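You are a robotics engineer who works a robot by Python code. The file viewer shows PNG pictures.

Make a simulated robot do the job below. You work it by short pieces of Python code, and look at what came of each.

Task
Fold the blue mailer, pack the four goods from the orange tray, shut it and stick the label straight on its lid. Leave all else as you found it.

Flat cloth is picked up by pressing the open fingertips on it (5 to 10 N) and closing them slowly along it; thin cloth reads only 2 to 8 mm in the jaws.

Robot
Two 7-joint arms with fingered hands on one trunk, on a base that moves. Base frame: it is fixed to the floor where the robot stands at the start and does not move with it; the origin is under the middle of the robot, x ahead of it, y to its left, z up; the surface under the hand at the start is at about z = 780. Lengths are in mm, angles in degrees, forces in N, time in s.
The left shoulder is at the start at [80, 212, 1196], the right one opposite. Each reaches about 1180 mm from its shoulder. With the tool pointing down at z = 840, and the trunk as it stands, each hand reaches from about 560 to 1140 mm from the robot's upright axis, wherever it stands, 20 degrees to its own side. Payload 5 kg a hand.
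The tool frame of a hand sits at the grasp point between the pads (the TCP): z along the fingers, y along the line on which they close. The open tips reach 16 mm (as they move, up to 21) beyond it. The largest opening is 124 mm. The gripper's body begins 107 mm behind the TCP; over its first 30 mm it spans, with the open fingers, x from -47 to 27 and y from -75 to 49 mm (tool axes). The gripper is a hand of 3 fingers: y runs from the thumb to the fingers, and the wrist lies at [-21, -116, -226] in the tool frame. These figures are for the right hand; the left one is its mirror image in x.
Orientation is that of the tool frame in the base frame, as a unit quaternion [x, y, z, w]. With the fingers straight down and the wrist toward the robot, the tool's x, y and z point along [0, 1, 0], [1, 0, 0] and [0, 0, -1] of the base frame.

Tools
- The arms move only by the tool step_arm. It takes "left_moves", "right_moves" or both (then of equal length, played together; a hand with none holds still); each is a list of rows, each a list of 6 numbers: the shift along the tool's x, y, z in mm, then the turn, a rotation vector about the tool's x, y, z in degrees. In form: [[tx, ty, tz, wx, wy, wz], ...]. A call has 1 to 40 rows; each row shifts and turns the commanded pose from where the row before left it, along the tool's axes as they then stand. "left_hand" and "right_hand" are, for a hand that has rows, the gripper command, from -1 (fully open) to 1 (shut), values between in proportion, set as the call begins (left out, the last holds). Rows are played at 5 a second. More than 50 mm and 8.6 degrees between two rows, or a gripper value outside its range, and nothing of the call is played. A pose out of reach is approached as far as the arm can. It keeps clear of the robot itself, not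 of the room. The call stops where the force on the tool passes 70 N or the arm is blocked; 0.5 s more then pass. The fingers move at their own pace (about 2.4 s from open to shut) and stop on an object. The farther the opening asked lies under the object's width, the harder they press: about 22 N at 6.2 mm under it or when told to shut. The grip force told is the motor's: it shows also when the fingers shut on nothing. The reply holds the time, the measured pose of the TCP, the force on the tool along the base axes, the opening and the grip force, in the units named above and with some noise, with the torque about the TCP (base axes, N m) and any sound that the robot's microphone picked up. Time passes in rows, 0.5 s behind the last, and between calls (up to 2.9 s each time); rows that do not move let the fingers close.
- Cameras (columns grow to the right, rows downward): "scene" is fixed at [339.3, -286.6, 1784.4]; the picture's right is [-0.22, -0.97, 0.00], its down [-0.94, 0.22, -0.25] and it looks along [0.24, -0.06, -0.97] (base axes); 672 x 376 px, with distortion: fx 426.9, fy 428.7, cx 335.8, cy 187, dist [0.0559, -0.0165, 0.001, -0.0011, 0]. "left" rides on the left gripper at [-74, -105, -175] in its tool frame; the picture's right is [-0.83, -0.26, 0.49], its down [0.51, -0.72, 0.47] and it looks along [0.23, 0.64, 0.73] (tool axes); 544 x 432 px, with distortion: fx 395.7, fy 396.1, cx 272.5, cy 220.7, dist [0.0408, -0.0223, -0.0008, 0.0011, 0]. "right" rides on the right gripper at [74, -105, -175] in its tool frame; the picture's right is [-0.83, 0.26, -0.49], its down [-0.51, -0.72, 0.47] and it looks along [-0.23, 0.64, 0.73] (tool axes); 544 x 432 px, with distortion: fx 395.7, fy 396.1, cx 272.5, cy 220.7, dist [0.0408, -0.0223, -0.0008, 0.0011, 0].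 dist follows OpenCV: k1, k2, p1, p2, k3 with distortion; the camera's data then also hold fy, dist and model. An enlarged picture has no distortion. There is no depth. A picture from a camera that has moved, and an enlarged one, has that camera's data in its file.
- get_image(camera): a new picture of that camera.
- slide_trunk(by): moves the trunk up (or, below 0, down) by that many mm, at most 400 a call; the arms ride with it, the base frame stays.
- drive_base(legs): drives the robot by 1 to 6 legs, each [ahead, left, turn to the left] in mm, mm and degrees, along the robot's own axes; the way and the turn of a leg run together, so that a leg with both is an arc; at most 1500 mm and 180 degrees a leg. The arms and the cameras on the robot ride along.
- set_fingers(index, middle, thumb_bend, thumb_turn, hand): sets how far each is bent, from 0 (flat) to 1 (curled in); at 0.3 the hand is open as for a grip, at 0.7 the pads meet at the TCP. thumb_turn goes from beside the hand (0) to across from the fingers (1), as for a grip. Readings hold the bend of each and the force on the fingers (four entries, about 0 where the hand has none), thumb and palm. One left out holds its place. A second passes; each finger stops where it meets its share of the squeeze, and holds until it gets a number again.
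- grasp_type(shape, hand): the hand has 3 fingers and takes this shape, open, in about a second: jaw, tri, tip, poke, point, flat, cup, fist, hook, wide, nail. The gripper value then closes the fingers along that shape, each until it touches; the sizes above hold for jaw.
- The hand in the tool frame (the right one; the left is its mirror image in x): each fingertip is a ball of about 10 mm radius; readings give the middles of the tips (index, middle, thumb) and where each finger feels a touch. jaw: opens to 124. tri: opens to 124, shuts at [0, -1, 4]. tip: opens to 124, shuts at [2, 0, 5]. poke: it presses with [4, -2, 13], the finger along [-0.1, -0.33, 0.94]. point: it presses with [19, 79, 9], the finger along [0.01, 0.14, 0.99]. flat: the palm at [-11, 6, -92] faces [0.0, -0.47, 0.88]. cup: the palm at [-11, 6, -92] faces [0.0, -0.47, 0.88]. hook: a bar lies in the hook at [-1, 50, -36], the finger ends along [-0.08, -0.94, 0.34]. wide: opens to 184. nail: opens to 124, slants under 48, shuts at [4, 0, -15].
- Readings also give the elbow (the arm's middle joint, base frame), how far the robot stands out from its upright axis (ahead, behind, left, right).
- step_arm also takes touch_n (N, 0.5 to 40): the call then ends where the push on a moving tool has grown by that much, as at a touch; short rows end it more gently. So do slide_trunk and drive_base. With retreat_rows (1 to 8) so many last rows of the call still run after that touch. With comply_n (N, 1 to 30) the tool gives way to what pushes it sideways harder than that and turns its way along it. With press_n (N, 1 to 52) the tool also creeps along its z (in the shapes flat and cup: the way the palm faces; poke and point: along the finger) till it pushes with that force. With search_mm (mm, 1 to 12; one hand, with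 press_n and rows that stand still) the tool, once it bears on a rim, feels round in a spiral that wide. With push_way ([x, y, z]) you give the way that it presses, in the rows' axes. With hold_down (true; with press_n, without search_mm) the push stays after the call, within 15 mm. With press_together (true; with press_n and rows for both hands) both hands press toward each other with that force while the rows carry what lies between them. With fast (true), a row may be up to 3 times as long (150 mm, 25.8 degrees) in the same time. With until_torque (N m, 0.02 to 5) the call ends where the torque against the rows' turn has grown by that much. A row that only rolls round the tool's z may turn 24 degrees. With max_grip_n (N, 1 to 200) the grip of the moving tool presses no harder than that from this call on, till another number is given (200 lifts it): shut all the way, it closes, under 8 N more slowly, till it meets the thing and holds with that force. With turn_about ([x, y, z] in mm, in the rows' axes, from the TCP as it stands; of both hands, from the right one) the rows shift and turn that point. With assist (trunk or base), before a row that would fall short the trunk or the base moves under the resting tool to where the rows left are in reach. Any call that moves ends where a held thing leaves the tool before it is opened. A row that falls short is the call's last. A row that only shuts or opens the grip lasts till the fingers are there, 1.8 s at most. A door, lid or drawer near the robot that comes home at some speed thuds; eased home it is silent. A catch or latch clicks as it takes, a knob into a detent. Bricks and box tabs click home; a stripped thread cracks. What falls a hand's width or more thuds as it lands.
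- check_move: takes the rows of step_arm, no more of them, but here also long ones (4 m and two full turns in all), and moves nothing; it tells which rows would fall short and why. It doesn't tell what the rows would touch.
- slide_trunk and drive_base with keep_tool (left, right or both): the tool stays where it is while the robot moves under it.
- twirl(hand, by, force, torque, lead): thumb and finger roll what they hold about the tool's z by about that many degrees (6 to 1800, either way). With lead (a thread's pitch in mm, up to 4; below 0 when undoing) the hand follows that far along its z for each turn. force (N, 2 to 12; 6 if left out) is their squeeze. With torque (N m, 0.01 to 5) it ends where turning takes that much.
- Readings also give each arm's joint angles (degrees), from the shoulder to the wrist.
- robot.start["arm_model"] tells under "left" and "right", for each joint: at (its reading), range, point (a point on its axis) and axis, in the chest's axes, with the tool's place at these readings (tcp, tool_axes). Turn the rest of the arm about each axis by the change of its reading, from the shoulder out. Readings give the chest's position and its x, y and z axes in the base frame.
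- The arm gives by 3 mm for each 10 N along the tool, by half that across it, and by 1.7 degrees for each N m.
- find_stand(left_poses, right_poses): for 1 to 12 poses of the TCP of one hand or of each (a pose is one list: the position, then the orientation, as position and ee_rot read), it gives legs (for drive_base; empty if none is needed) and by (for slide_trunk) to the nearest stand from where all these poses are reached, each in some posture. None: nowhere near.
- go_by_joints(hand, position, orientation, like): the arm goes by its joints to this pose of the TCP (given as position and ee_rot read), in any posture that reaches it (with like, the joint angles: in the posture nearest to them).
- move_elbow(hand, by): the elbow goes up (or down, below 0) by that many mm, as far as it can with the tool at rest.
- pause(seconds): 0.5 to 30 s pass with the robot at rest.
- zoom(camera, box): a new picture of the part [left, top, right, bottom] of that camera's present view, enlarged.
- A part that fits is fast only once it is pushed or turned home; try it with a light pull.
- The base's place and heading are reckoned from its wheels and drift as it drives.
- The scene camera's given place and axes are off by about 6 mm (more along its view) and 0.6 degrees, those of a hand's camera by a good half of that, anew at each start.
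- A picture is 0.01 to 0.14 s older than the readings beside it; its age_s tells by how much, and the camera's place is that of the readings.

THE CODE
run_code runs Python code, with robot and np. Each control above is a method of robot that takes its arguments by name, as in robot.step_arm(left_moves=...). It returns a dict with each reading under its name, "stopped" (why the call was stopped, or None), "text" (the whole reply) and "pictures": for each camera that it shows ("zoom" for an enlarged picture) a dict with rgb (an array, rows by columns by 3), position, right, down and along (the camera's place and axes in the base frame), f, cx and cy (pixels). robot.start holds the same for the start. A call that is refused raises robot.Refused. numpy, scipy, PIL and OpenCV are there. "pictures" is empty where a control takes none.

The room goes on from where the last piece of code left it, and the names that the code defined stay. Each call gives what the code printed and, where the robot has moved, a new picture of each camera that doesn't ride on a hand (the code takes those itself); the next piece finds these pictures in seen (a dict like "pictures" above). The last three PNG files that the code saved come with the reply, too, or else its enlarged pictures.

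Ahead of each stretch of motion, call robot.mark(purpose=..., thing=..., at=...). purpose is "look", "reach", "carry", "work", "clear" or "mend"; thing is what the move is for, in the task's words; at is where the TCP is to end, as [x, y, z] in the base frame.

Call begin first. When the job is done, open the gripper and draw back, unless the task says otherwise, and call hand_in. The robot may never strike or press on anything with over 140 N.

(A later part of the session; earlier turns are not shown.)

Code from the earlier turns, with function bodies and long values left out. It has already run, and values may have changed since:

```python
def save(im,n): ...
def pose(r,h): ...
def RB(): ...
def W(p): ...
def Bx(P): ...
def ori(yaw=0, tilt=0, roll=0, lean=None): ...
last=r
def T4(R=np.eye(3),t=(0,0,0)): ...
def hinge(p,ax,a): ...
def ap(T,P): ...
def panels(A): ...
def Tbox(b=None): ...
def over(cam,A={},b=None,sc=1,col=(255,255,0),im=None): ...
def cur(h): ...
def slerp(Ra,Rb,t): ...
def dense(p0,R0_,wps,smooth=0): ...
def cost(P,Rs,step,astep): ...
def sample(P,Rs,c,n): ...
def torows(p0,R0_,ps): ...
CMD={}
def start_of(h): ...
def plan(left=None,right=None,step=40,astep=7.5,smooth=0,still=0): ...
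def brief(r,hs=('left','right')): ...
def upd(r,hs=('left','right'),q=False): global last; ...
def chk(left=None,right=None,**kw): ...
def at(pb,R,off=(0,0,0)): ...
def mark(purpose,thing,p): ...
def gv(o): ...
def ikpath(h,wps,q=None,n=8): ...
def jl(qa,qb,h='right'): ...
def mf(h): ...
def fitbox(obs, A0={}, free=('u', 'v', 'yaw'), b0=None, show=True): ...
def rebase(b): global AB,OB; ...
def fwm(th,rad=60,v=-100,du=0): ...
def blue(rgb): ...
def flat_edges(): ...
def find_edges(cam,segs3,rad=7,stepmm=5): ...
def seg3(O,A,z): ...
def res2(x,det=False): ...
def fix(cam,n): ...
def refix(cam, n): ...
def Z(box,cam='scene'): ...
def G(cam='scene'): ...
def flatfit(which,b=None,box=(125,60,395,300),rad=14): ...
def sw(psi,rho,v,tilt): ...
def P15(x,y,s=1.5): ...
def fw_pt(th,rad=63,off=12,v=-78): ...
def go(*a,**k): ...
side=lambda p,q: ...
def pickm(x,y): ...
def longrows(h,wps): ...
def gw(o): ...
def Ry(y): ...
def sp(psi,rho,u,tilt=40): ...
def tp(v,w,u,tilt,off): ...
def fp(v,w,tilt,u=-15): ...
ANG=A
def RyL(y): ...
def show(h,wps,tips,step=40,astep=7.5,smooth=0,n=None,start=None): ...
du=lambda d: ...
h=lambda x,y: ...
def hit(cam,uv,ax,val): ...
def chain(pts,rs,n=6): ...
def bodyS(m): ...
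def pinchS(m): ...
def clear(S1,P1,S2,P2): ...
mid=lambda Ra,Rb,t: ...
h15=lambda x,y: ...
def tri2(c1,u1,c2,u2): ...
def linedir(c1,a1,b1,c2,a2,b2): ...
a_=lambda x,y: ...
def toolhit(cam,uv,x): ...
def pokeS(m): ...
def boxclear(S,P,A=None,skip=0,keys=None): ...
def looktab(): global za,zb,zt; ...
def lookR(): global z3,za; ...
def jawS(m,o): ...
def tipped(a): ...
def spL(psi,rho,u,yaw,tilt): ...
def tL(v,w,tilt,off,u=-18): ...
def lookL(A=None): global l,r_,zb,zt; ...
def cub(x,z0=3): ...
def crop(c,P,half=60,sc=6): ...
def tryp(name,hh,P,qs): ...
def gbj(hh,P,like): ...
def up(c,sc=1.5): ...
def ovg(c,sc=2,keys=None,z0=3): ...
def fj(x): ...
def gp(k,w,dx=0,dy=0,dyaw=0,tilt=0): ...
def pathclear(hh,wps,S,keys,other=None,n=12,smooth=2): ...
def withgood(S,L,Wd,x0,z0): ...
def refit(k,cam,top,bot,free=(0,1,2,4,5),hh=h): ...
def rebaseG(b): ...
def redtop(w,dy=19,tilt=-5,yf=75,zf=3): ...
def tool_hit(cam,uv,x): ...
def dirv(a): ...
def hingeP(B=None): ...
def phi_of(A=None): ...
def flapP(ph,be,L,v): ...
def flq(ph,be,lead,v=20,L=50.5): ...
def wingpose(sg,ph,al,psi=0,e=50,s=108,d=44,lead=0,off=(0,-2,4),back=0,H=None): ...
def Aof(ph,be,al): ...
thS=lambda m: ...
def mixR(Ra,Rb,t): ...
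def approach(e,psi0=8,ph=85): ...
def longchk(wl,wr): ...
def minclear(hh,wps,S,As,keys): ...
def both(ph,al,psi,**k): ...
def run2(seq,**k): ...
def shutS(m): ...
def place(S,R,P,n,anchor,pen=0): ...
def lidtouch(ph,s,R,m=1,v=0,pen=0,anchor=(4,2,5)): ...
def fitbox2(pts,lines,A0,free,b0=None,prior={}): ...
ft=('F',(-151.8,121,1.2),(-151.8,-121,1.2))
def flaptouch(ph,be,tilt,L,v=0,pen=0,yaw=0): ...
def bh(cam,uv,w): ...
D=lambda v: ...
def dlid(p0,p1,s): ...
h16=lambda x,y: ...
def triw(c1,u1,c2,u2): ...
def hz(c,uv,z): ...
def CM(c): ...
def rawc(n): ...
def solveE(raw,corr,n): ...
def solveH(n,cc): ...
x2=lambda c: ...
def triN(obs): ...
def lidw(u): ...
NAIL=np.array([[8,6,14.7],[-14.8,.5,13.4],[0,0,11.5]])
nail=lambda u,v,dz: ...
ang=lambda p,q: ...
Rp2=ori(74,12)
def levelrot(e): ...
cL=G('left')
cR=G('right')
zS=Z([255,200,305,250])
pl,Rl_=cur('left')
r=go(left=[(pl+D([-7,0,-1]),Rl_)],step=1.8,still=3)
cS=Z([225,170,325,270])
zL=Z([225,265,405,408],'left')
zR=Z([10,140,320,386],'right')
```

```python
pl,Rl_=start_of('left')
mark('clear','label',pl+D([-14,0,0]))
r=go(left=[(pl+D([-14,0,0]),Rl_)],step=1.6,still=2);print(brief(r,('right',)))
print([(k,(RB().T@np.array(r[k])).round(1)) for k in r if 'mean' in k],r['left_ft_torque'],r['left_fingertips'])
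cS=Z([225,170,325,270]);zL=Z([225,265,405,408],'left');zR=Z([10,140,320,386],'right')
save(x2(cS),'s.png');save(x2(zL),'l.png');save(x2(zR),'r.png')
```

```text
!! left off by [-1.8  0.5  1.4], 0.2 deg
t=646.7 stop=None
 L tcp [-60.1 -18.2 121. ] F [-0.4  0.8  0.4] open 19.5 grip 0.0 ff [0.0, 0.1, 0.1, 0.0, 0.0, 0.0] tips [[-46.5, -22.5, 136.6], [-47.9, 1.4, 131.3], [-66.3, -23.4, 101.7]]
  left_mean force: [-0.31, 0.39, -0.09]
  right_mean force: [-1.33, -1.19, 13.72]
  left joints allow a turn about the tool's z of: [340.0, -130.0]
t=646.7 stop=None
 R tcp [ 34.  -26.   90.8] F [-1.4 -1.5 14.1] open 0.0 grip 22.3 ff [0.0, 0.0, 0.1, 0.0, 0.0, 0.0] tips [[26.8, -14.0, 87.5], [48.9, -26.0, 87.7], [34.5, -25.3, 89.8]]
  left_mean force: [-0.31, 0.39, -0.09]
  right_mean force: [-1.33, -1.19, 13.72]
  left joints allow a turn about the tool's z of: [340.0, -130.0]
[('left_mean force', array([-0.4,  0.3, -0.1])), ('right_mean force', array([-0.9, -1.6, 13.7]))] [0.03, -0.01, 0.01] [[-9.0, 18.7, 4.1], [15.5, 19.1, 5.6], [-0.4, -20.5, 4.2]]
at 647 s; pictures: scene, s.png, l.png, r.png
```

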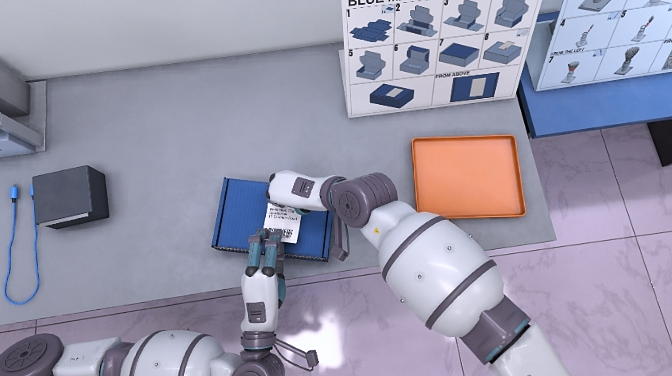

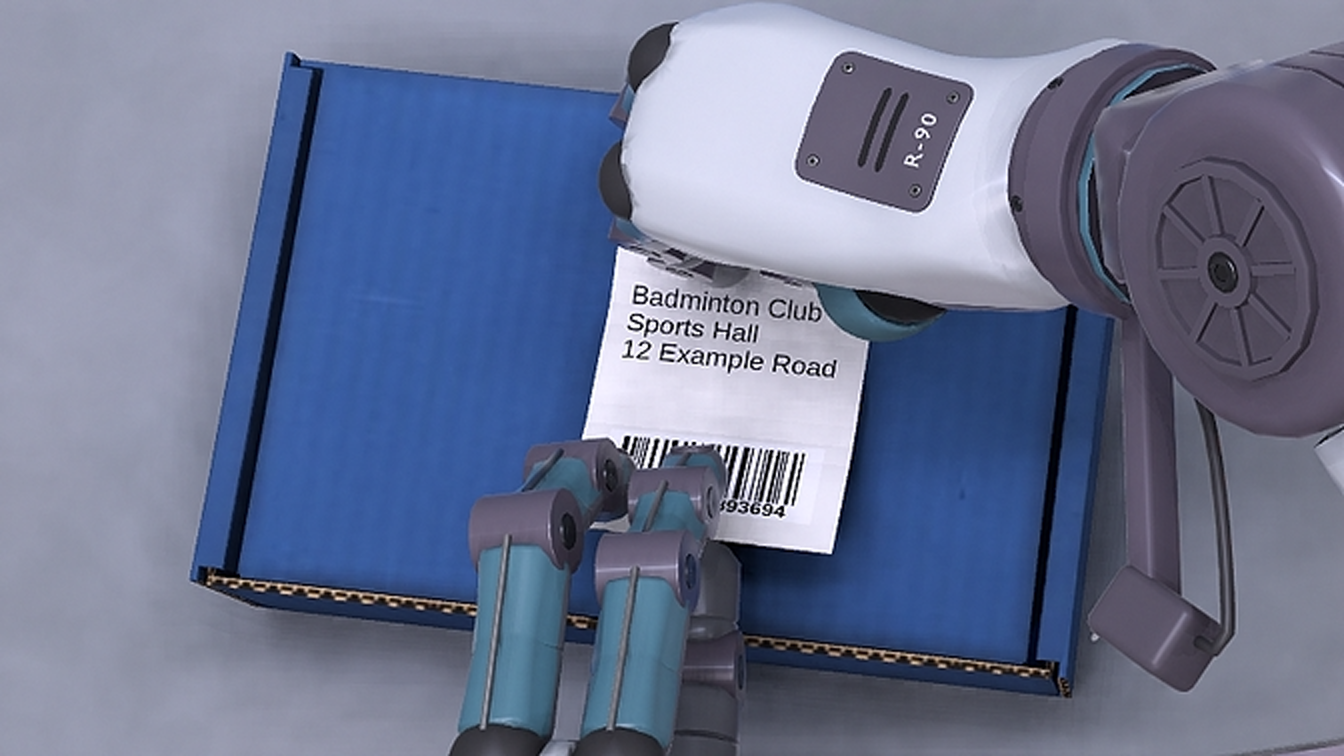

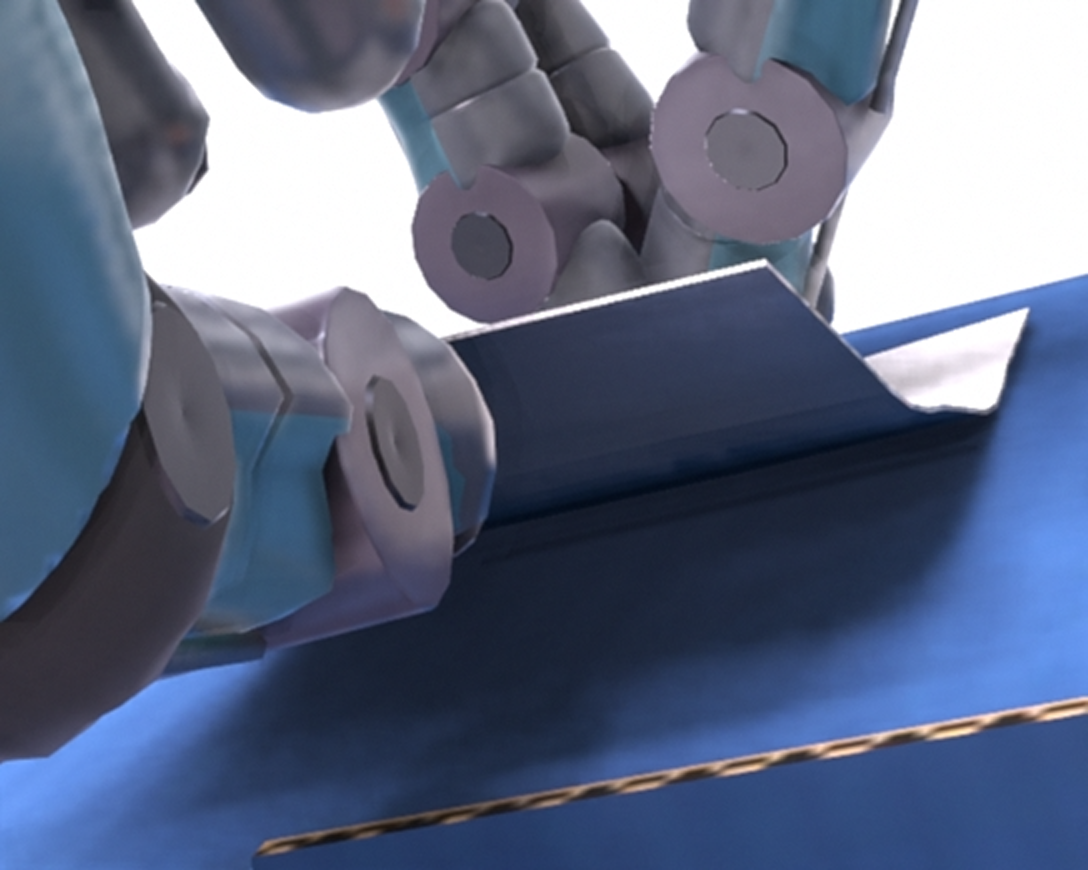

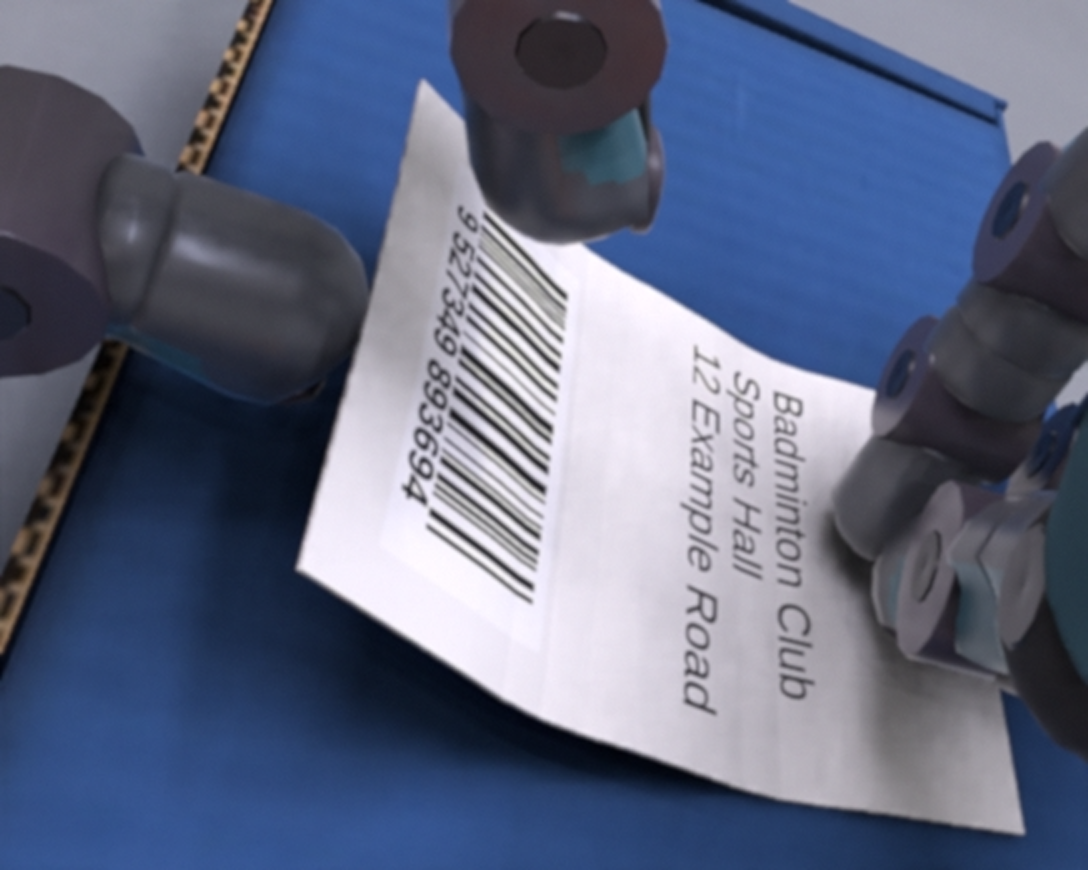

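```python
pl,Rl_=start_of('left')
Pcl=(W([-165,60,150]),ori(0,62))
mark('clear','label',Pcl[0])
r=go(left=[(pl+D([-6,0,0]),Rl_),(pl+D([-30,0,4]),Rl_)],step=5,q=True);print(r['left_contact_force'],r['left_finger forces'])
if max(r['left_finger forces'])<.3 and np.linalg.norm(r['left_contact_force'])<2.5:
    wl=[(W([-125,0,135]),mid(Rl_,Pcl[1],.4)),Pcl]
    rows,_=plan(wl,None,step=16,astep=4,smooth=10);t=robot.check_move(left_moves=rows['left'])['text'];print(t)
    if 'short' not in t: r=go(left=wl,step=16,astep=4,smooth=10,left_hand=-0.1)
print(brief(r,('right',)))
cS=Z([225,170,325,270]);cL=G('left');cR=G('right')
save(x2(cS),'s.png');save(x2(cL),'l.png');save(x2(cR),'r.png')
```

```text
!! left off by [ 2.  -1.7 -0.5], 0.0 deg
[-0.4, 0.1, 1.0] [0.0, 0.0, 0.0, 0.1, 0.0, 0.0]
every row is in reach
left fingertips at the last pose, as now bent (base frame): [[413.0, -82.0, 945.0], [421.0, -59.0, 945.0], [398.0, -67.0, 911.0]]
t=650.7 stop=None
 L tcp [-165.8   59.9  150.4] F [ 0.2 -0.3 -0.1] open 102.1 grip 0.1 ff [0.0, 0.0, 0.0, 0.0, 0.0, 0.0] tips [[-133.8, 50.9, 200.7], [-133.2, 75.8, 201.1], [-191.0, 59.7, 94.9]]
  left joints allow a turn about the tool's z of: [50.0, -140.0]
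t=650.7 stop=None
 R tcp [ 34.  -26.   90.8] F [-1.4 -1.9 14.5] open 0.0 grip 21.8 ff [0.0, 0.1, 0.0, 0.0, 0.0, 0.0] tips [[26.8, -14.0, 87.5], [48.9, -26.0, 87.7], [34.5, -25.3, 89.8]]
  left joints allow a turn about the tool's z of: [50.0, -140.0]
at 651 s; pictures: scene, s.png, l.png, r.png
```

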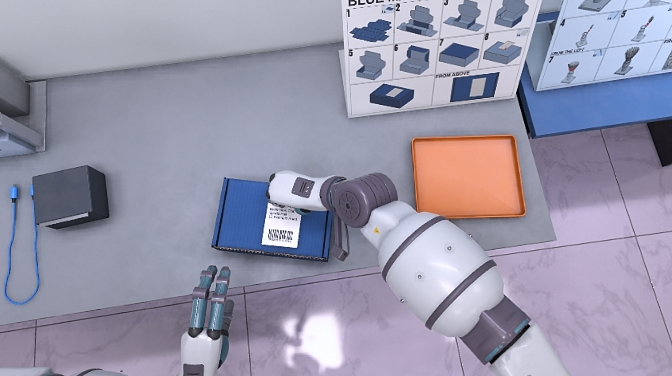

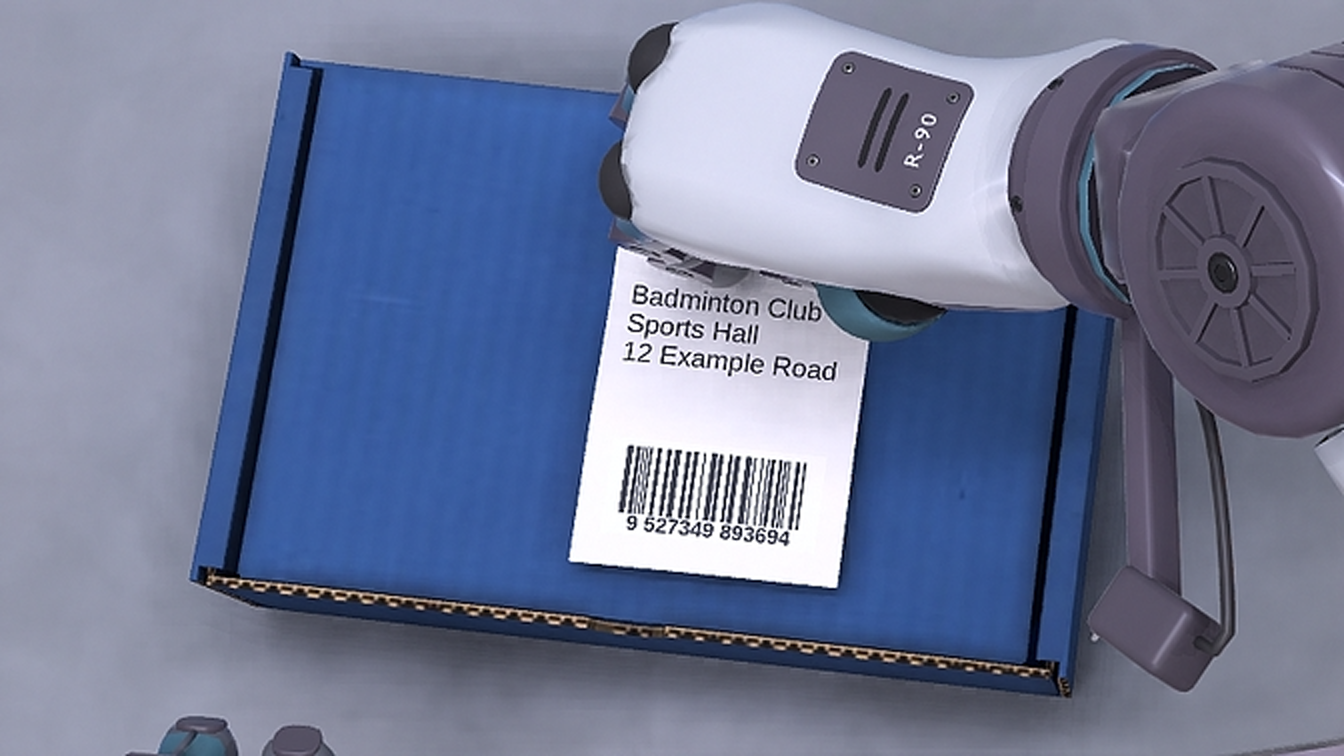

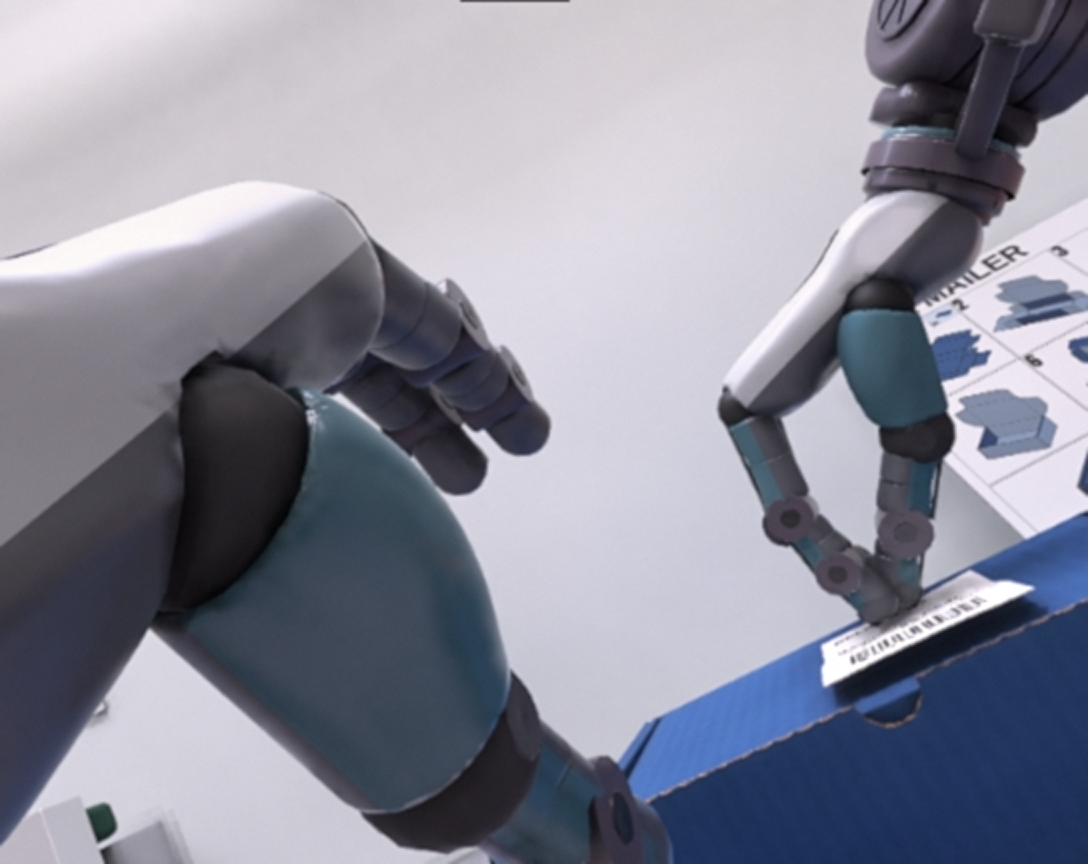

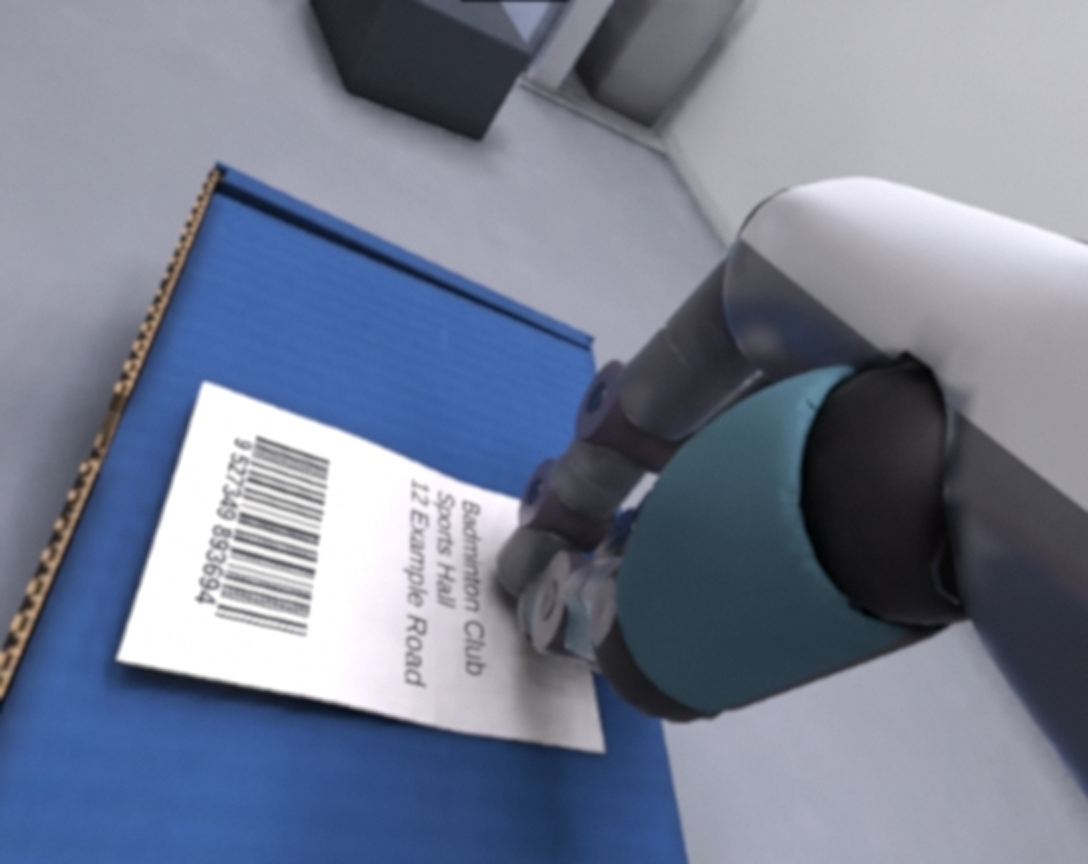

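```python
wp=lambda u,v,N=9:(W([u,v,91.3-(34-u)*np.tan(np.radians(2))-.5*N]),Rp2)
mark('work','label',wp(-45,-26)[0])
r=go(right=[wp(31,-26),wp(-8,-26)],step=6,still=0,smooth=2)
F=RB().T@np.array(r['right_contact_force'])
if abs(F[0])<5: r=go(right=[wp(-45,-26)],step=6,still=2)
print([(k,(RB().T@np.array(r[k])).round(1)) for k in r if 'mean' in k])
cS=Z([225,170,325,270]);cL=G('left');cR=G('right')
save(x2(cS),'s.png');save(x2(cL),'l.png');save(x2(cR),'r.png')
```

```text
!! right off by [3.  0.2 4. ], 0.2 deg
t=652.7 stop=None
 R tcp [ -5.  -25.8  89.4] F [ 3.6 -0.3  8.4] open 0.0 grip 22.1 ff [0.0, 0.0, 0.1, 0.1, 0.0, 0.0] tips [[-12.2, -13.8, 86.1], [9.8, -25.9, 86.3], [-3.8, -24.7, 88.3]]
  right joints allow a turn about the tool's z of: [20.0, -340.0]
  !! right off by [ 2.6 -0.7  5. ], 0.2 deg
t=654.5 stop=None
 R tcp [-42.4 -26.7  89. ] F [ 3.3  0.1 10.7] open 0.0 grip 22.1 ff [0.1, 0.0, 0.0, 0.1, 0.0, 0.0] tips [[-49.6, -14.6, 85.8], [-27.6, -26.7, 86.0], [-41.2, -25.5, 88.0]]
  left_mean force: [0.12, -0.08, 0.23]
  right_mean force: [3.36, -1.58, 10.31]
  right joints allow a turn about the tool's z of: [10.0, -360.0]
[('left_mean force', array([ 0.1, -0. ,  0.2])), ('right_mean force', array([ 3.7, -0.4, 10.3]))]
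at 655 s; pictures: scene, s.png, l.png, r.png
```

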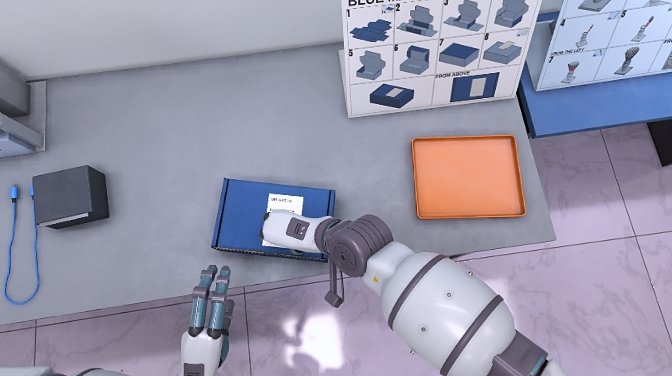

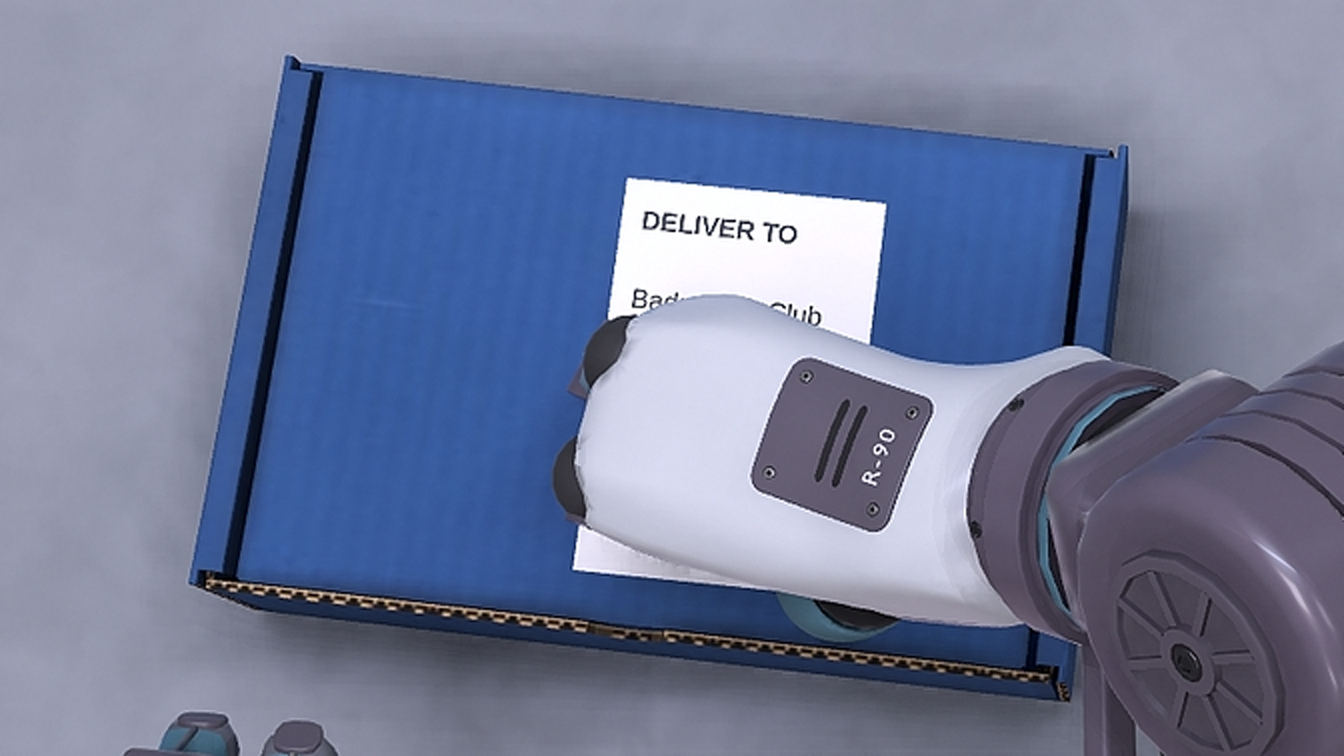

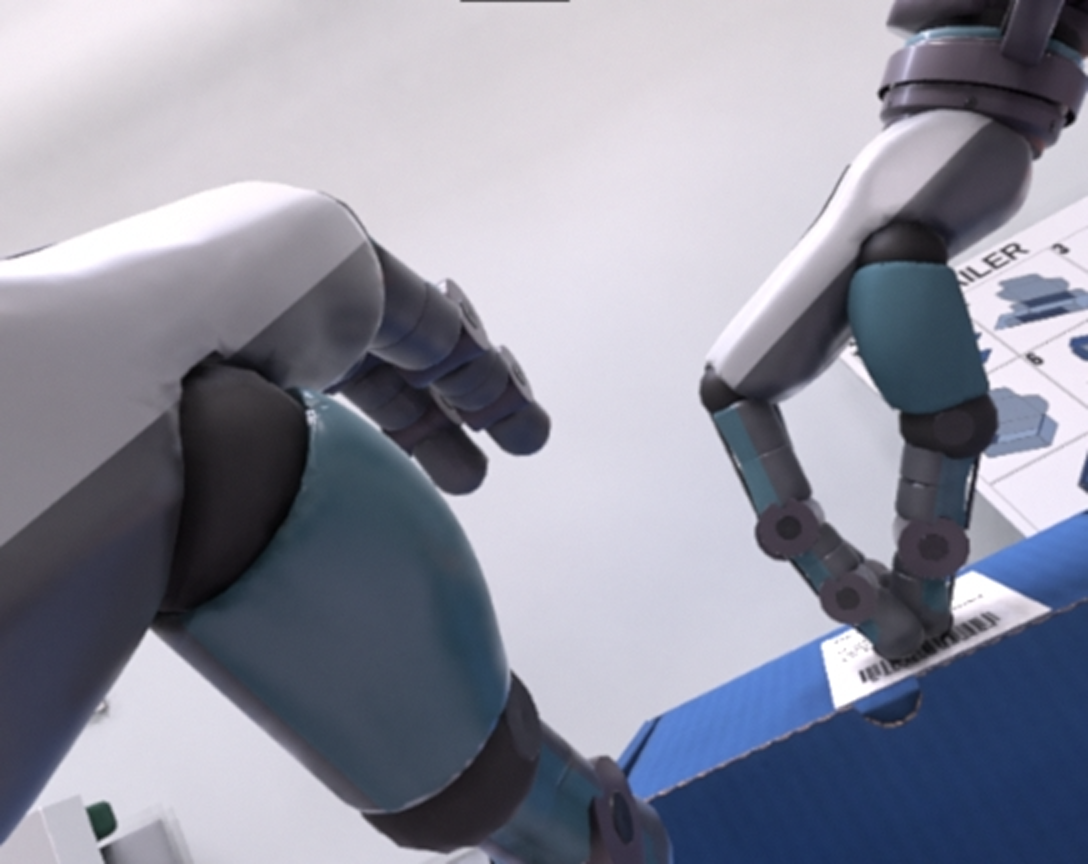

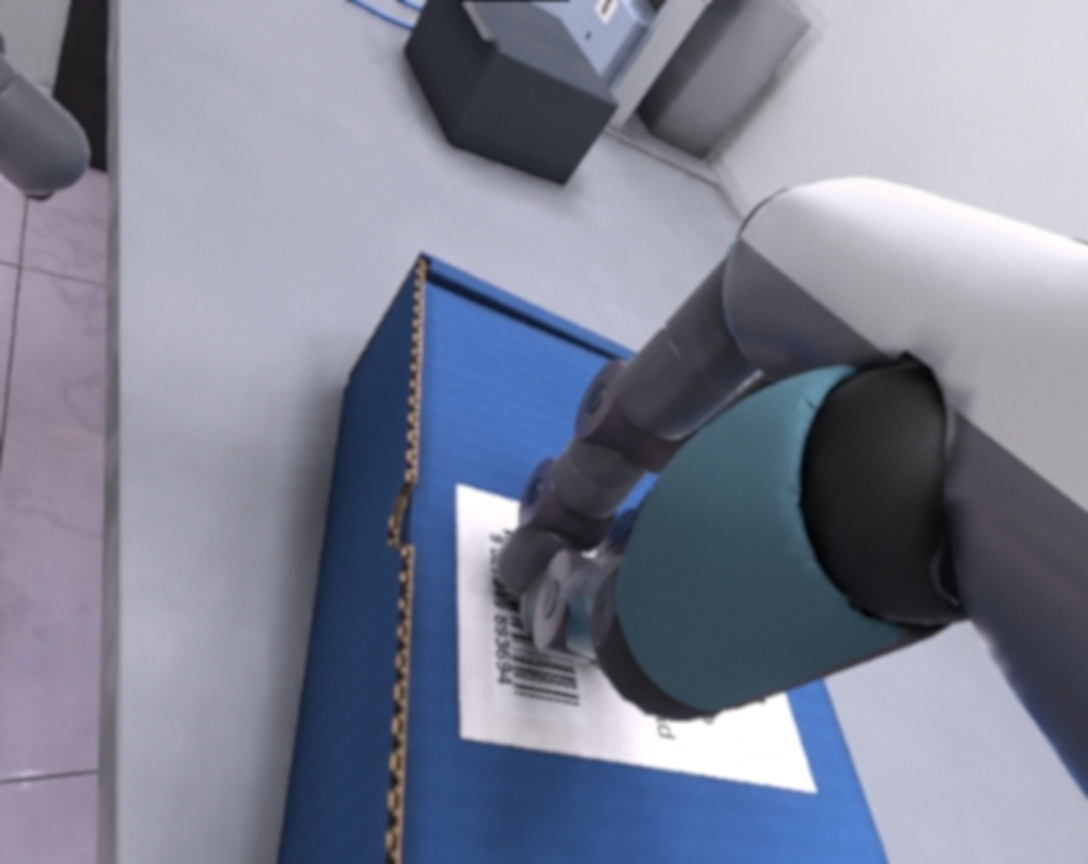

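```python
Lc={k:hit(cS,h(*p),2,w) for k,p,w in[('FL',(626,178),77.6),('FR',(887,204),77.6),('NL',(573,569),73.8)]};print(Lc)
print({k:hit(cR,h(*p),2,w) for k,p,w in[('NL',(456,485),73.8),('NR',(461,739),73.8),('FR',(816,793),77.6)]})
loop=[wp(-48.5,-2),wp(34,-1.5),wp(34,-54),wp(-49.5,-54)]
rows,_=plan(None,loop,step=10,smooth=5);t=robot.check_move(right_moves=rows['right'])['text'];print(len(rows['right']),t)
if 'short' not in t:
    mark('work','label',loop[-1][0])
    r=go(right=loop,step=10,smooth=5,still=2)
    print([(k,(RB().T@np.array(r[k])).round(1)) for k in r if 'mean' in k])
    cS=Z([225,170,325,270]);cL=G('left');cR=G('right')
    save(x2(cS),'s.png');save(x2(cL),'l.png');save(x2(cR),'r.png')
```

```text
{'FL': array([49.4, 19.6, 77.6]), 'FR': array([ 50.1, -57.3,  77.6]), 'NL': array([-64.8,  18. ,  73.8])}
{'NL': array([-63.1,  13.3,  73.8]), 'NR': array([-62. , -63.1,  73.8]), 'FR': array([ 52.3, -62. ,  77.6])}
24 every row is in reach
right fingertips at the last pose, as now bent (base frame): [[472.0, -201.0, 861.0], [489.0, -221.0, 861.0], [476.0, -215.0, 863.0]]
  !! right off by [2.7 1.7 5.1], 0.3 deg
t=659.8 stop=None
 R tcp [-46.8 -52.3  88.9] F [ 2.9  0.4 11.3] open 0.0 grip 4.8 ff [0.0, 0.0, 0.0, 0.1, 0.1, 0.1] tips [[-51.9, -39.4, 86.0], [-30.3, -53.5, 85.5], [-45.8, -53.4, 88.8]]
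  left_mean force: [0.12, 0.02, 0.24]
  right_mean force: [3.35, -1.21, 10.82]
  right joints allow a turn about the tool's z of: [20.0, -340.0]
[('left_mean force', array([0.1, 0.1, 0.2])), ('right_mean force', array([ 3.6, -0. , 10.8]))]
at 660 s; pictures: scene, s.png, l.png, r.png
```

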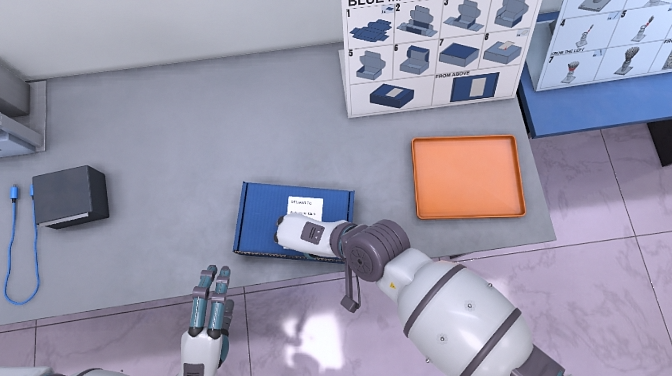

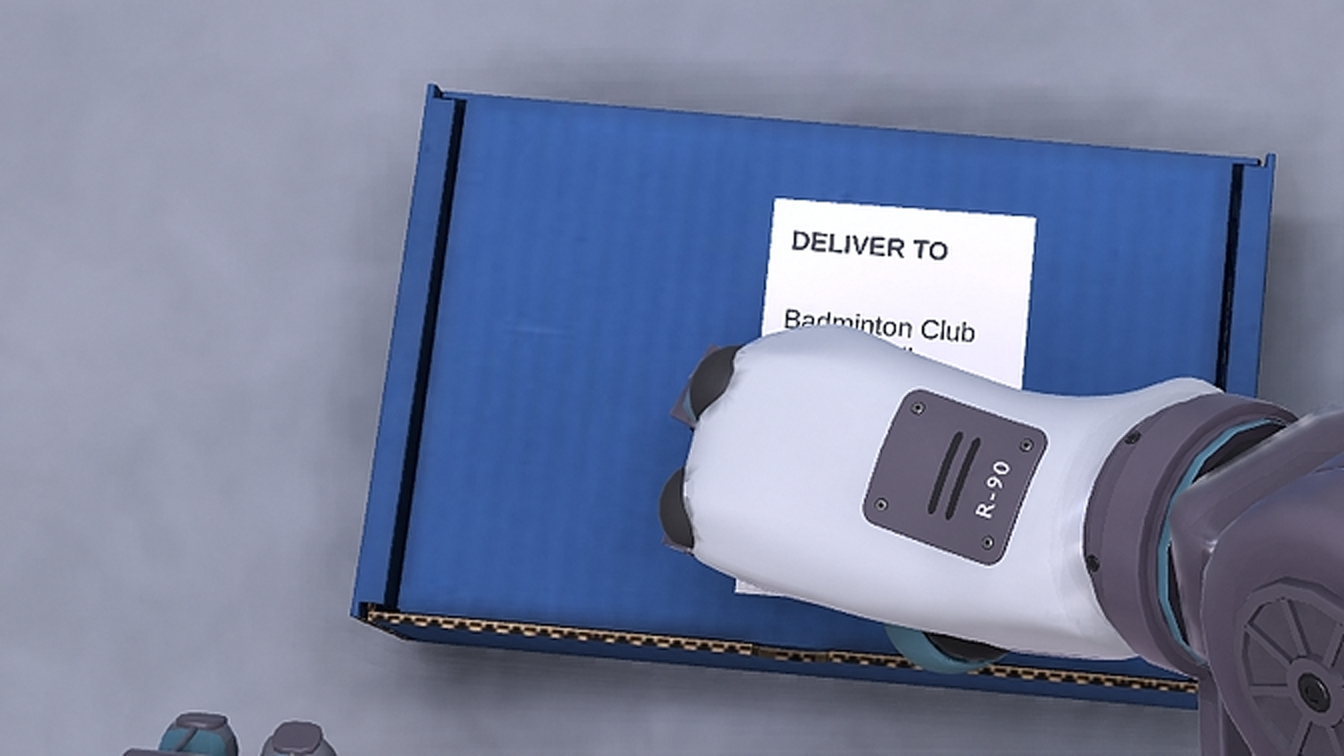

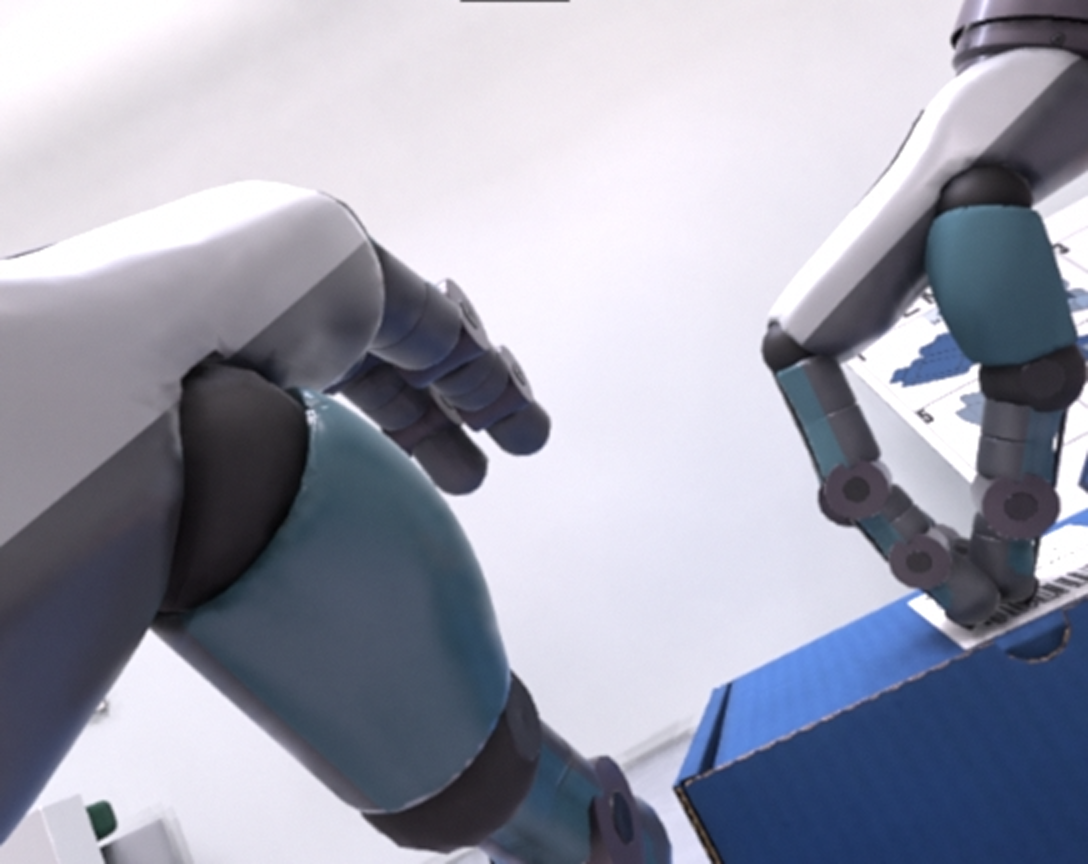

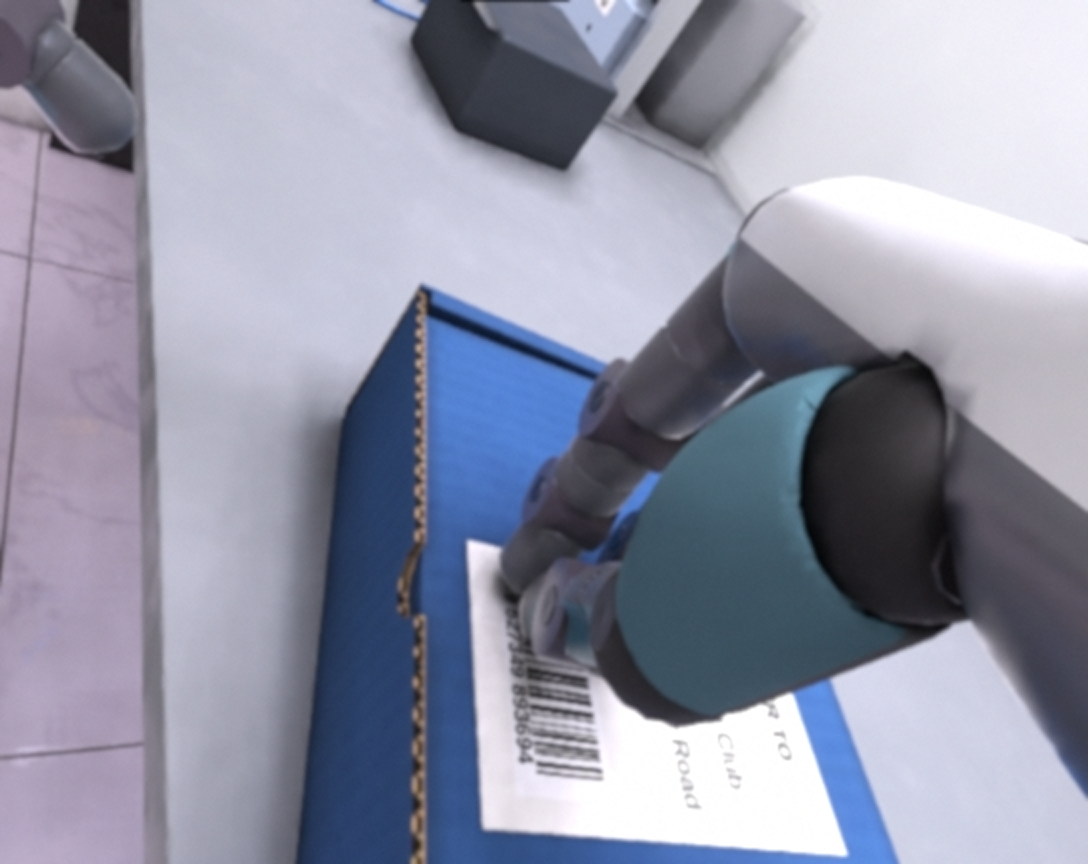

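```python
pts=[(cS,h(429,85),'SL',(78,199.5,0)),(cS,h(1277,154),'SR',(78,-199.5,0)),(cS,h(351,615),'SL',(-78,199.5,0))]
lines=[(cS,h(450,625),*ft),(cS,h(1150,685),*ft)]
b,A=fitbox2(pts,lines,ANG,['u','v','yaw'],b0={'u':-5,'v':-45,'yaw':1.5});rebaseG(b)
Lc={k:hit(cS,h(*p),2,w) for k,p,w in[('FL',(775,198),77.6),('FR',(1037,217),77.6),('NL',(735,591),73.8)]};print(Lc,ang(Lc['FL'],Lc['FR']))
print({k:hit(cR,h(*p),2,w) for k,p,w in[('NL',(467,540),73.8),('NR',(482,829),73.8),('FR',(848,855),77.6)]})
print(Bx(cur('right')[0]),(RB().T@cur('right')[1]@NAIL.T).T.round(1))
print('box corners',[W([u,v,0])[:2].round(0) for u in(-78,78) for v in(125,-125)])
```

```text
{'u': -4.4, 'v': -45.2, 'yaw': 1.4} phi -1.5 res [ 0.3  0.3 -0.7  0.6  0.3  0.3  0.7  0.3]
box at [ 520.79 -221.88] -17.76164170353775
{'FL': array([53.1, 19.3, 77.6]), 'FR': array([ 54.1, -57.5,  77.6]), 'NL': array([-61. ,  17.9,  73.8])} 0.75
{'NL': array([-58.6,  14.8,  73.8]), 'NR': array([-57.8, -62.3,  73.8]), 'FR': array([ 58.1, -61. ,  77.6])}
[-42.56  -6.09  88.95] [[ -4.9  10.9 -13.1]
 [ 15.2  -1.3 -12.9]
 [  0.8   2.3 -11.2]]
box corners [array([485., -79.]), array([ 408., -317.]), array([ 633., -127.]), array([ 557., -365.])]
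at 660 s; pictures: none, as the robot has not moved
```

```python
CMD.pop('right',None);p,R=cur('right')
mark('work','label',wp(37,-52)[0])
r=go(right=[(p+[0,0,7],Rp2),(W([-45,-50,96]),Rp2),wp(-46,-52,4),wp(-44,-52,8)],step=8,smooth=3,left_hand=None) if False else None
path=[(p+[0,0,8],Rp2),(W([-45,-48,97]),Rp2),wp(-46,-52,0),wp(-45,-52,8),wp(37,-52,8)]
rows,_=plan(None,path,step=7,smooth=2);t=robot.check_move(right_moves=rows['right'])['text'];print(len(rows['right']),t)
if 'short' not in t:
    r=go(right=path,step=7,smooth=2,still=1)
    cS=Z([240,170,360,280]);cL=G('left');cR=G('right')
    save(x2(cS),'s.png');save(x2(cR),'r.png')
```

```text
21 every row is in reach
right fingertips at the last pose, as now bent (base frame): [[535.0, -270.0, 859.0], [552.0, -290.0, 858.0], [537.0, -285.0, 860.0]]
  !! right off by [-2.7 -2.1  0.6], 0.2 deg
t=664.4 stop=None
 R tcp [ 34.3 -54.1  88. ] F [-5.6  0.2 14. ] open 0.0 grip 21.9 ff [0.1, 0.0, 0.1, 0.0, 0.0, 0.0] tips [[27.7, -40.5, 85.8], [50.0, -55.8, 85.3], [34.9, -52.2, 87.1]]
  right joints allow a turn about the tool's z of: [30.0, -320.0]
at 664 s; pictures: scene, s.png, r.png
```

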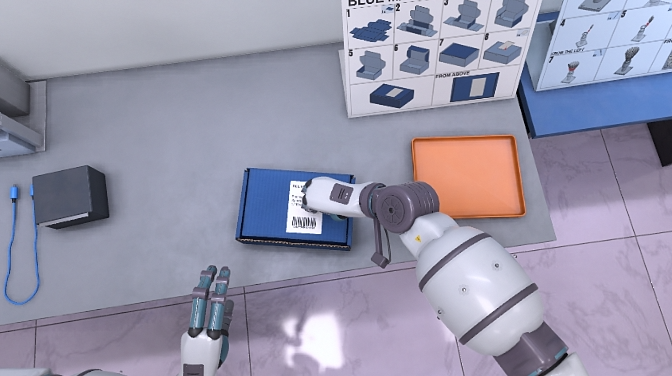

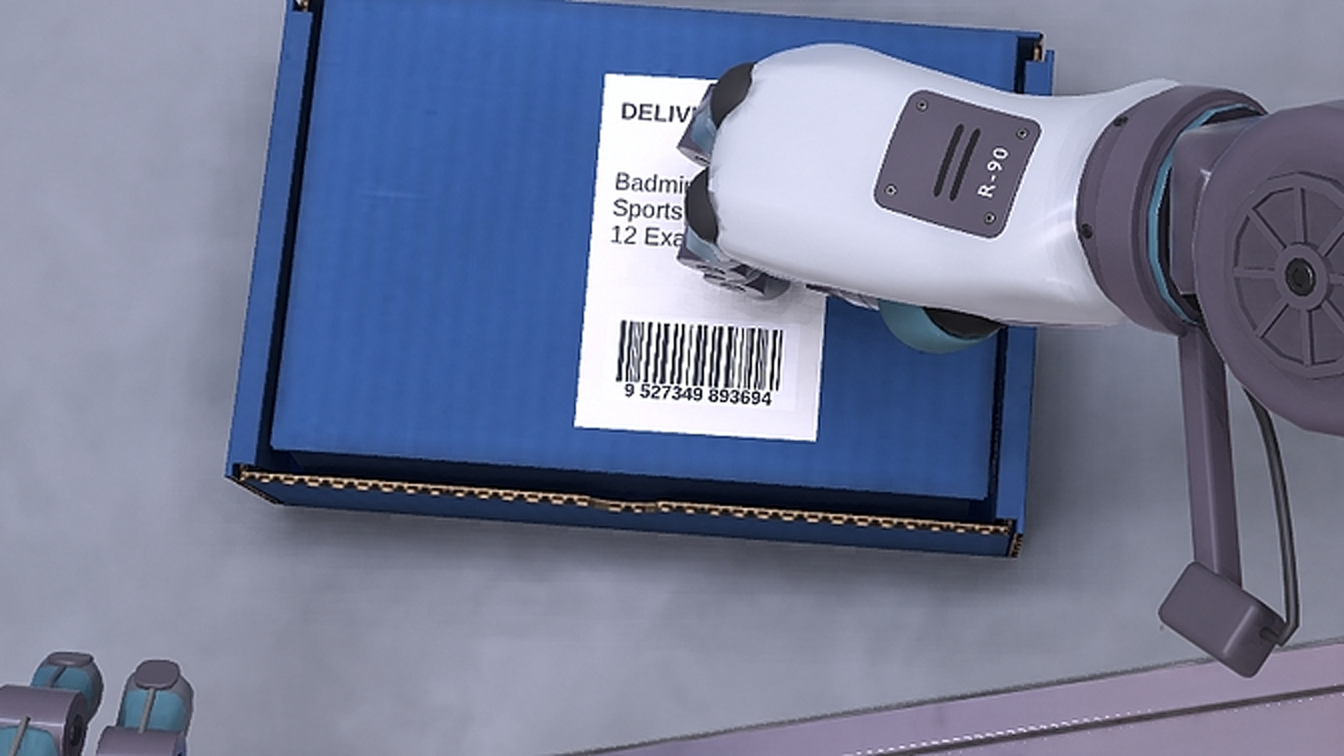

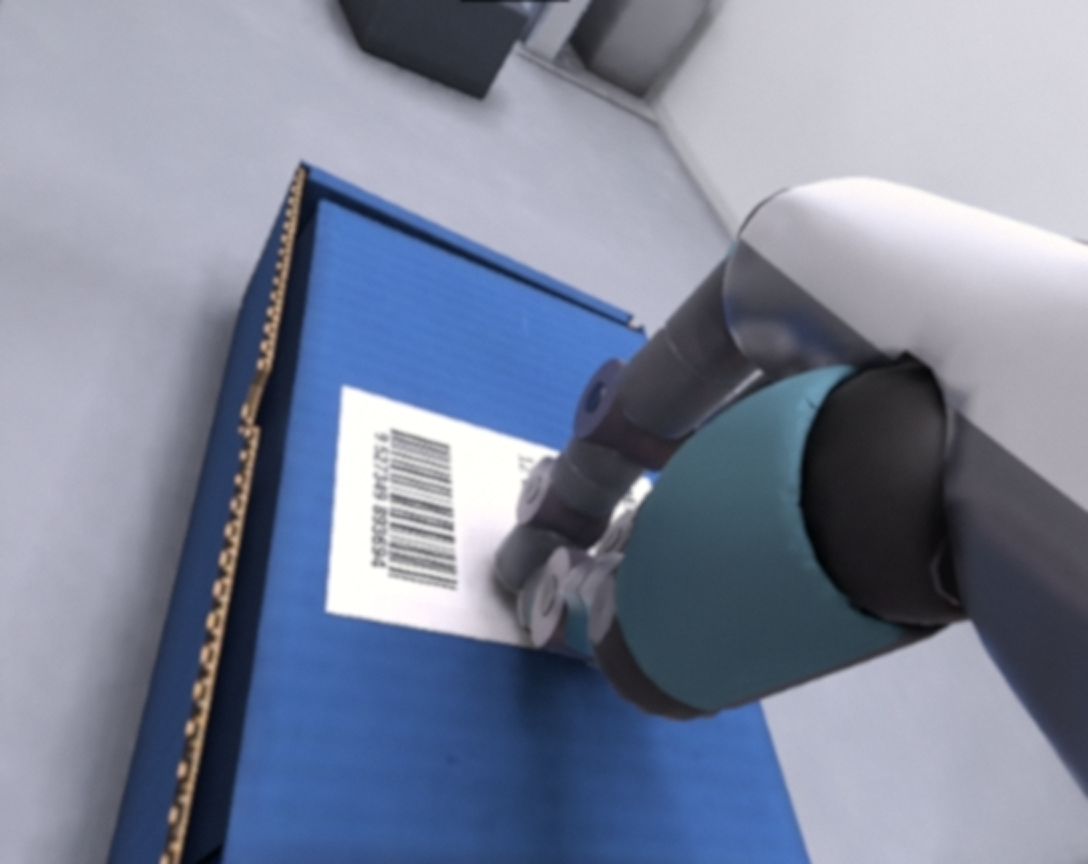

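```python
p,R=cur('right');CMD.pop('right',None)
mark('mend','lid of the mailer',p+D([-3,0,18]))
r=go(right=[(p+D([-4,0,1]),R),(p+D([-4,0,18]),R)],step=5,smooth=2,still=2)
cS=Z([225,155,365,275]);cL=G('left');cR=G('right')
save(x2(cS),'s.png');save(x2(cR),'r.png');save(x2(cL),'l.png')
```

```text
!! right off by [-0.8 -0.3 -7.9], 0.2 deg
t=665.8 stop=None
 R tcp [ 29.4 -54.4  98.1] F [ 1.3 -0.  -0.7] open 0.0 grip 22.0 ff [0.0, 0.0, 0.1, 0.1, 0.1, 0.0] tips [[22.9, -40.7, 95.8], [45.1, -55.0, 94.9], [30.0, -52.5, 97.2]]
  left_mean force: [-0.4, -0.04, -0.06]
  right_mean force: [-0.47, -0.09, 0.02]
  right joints allow a turn about the tool's z of: [30.0, -320.0]
at 666 s; pictures: scene, s.png, r.png, l.png
```

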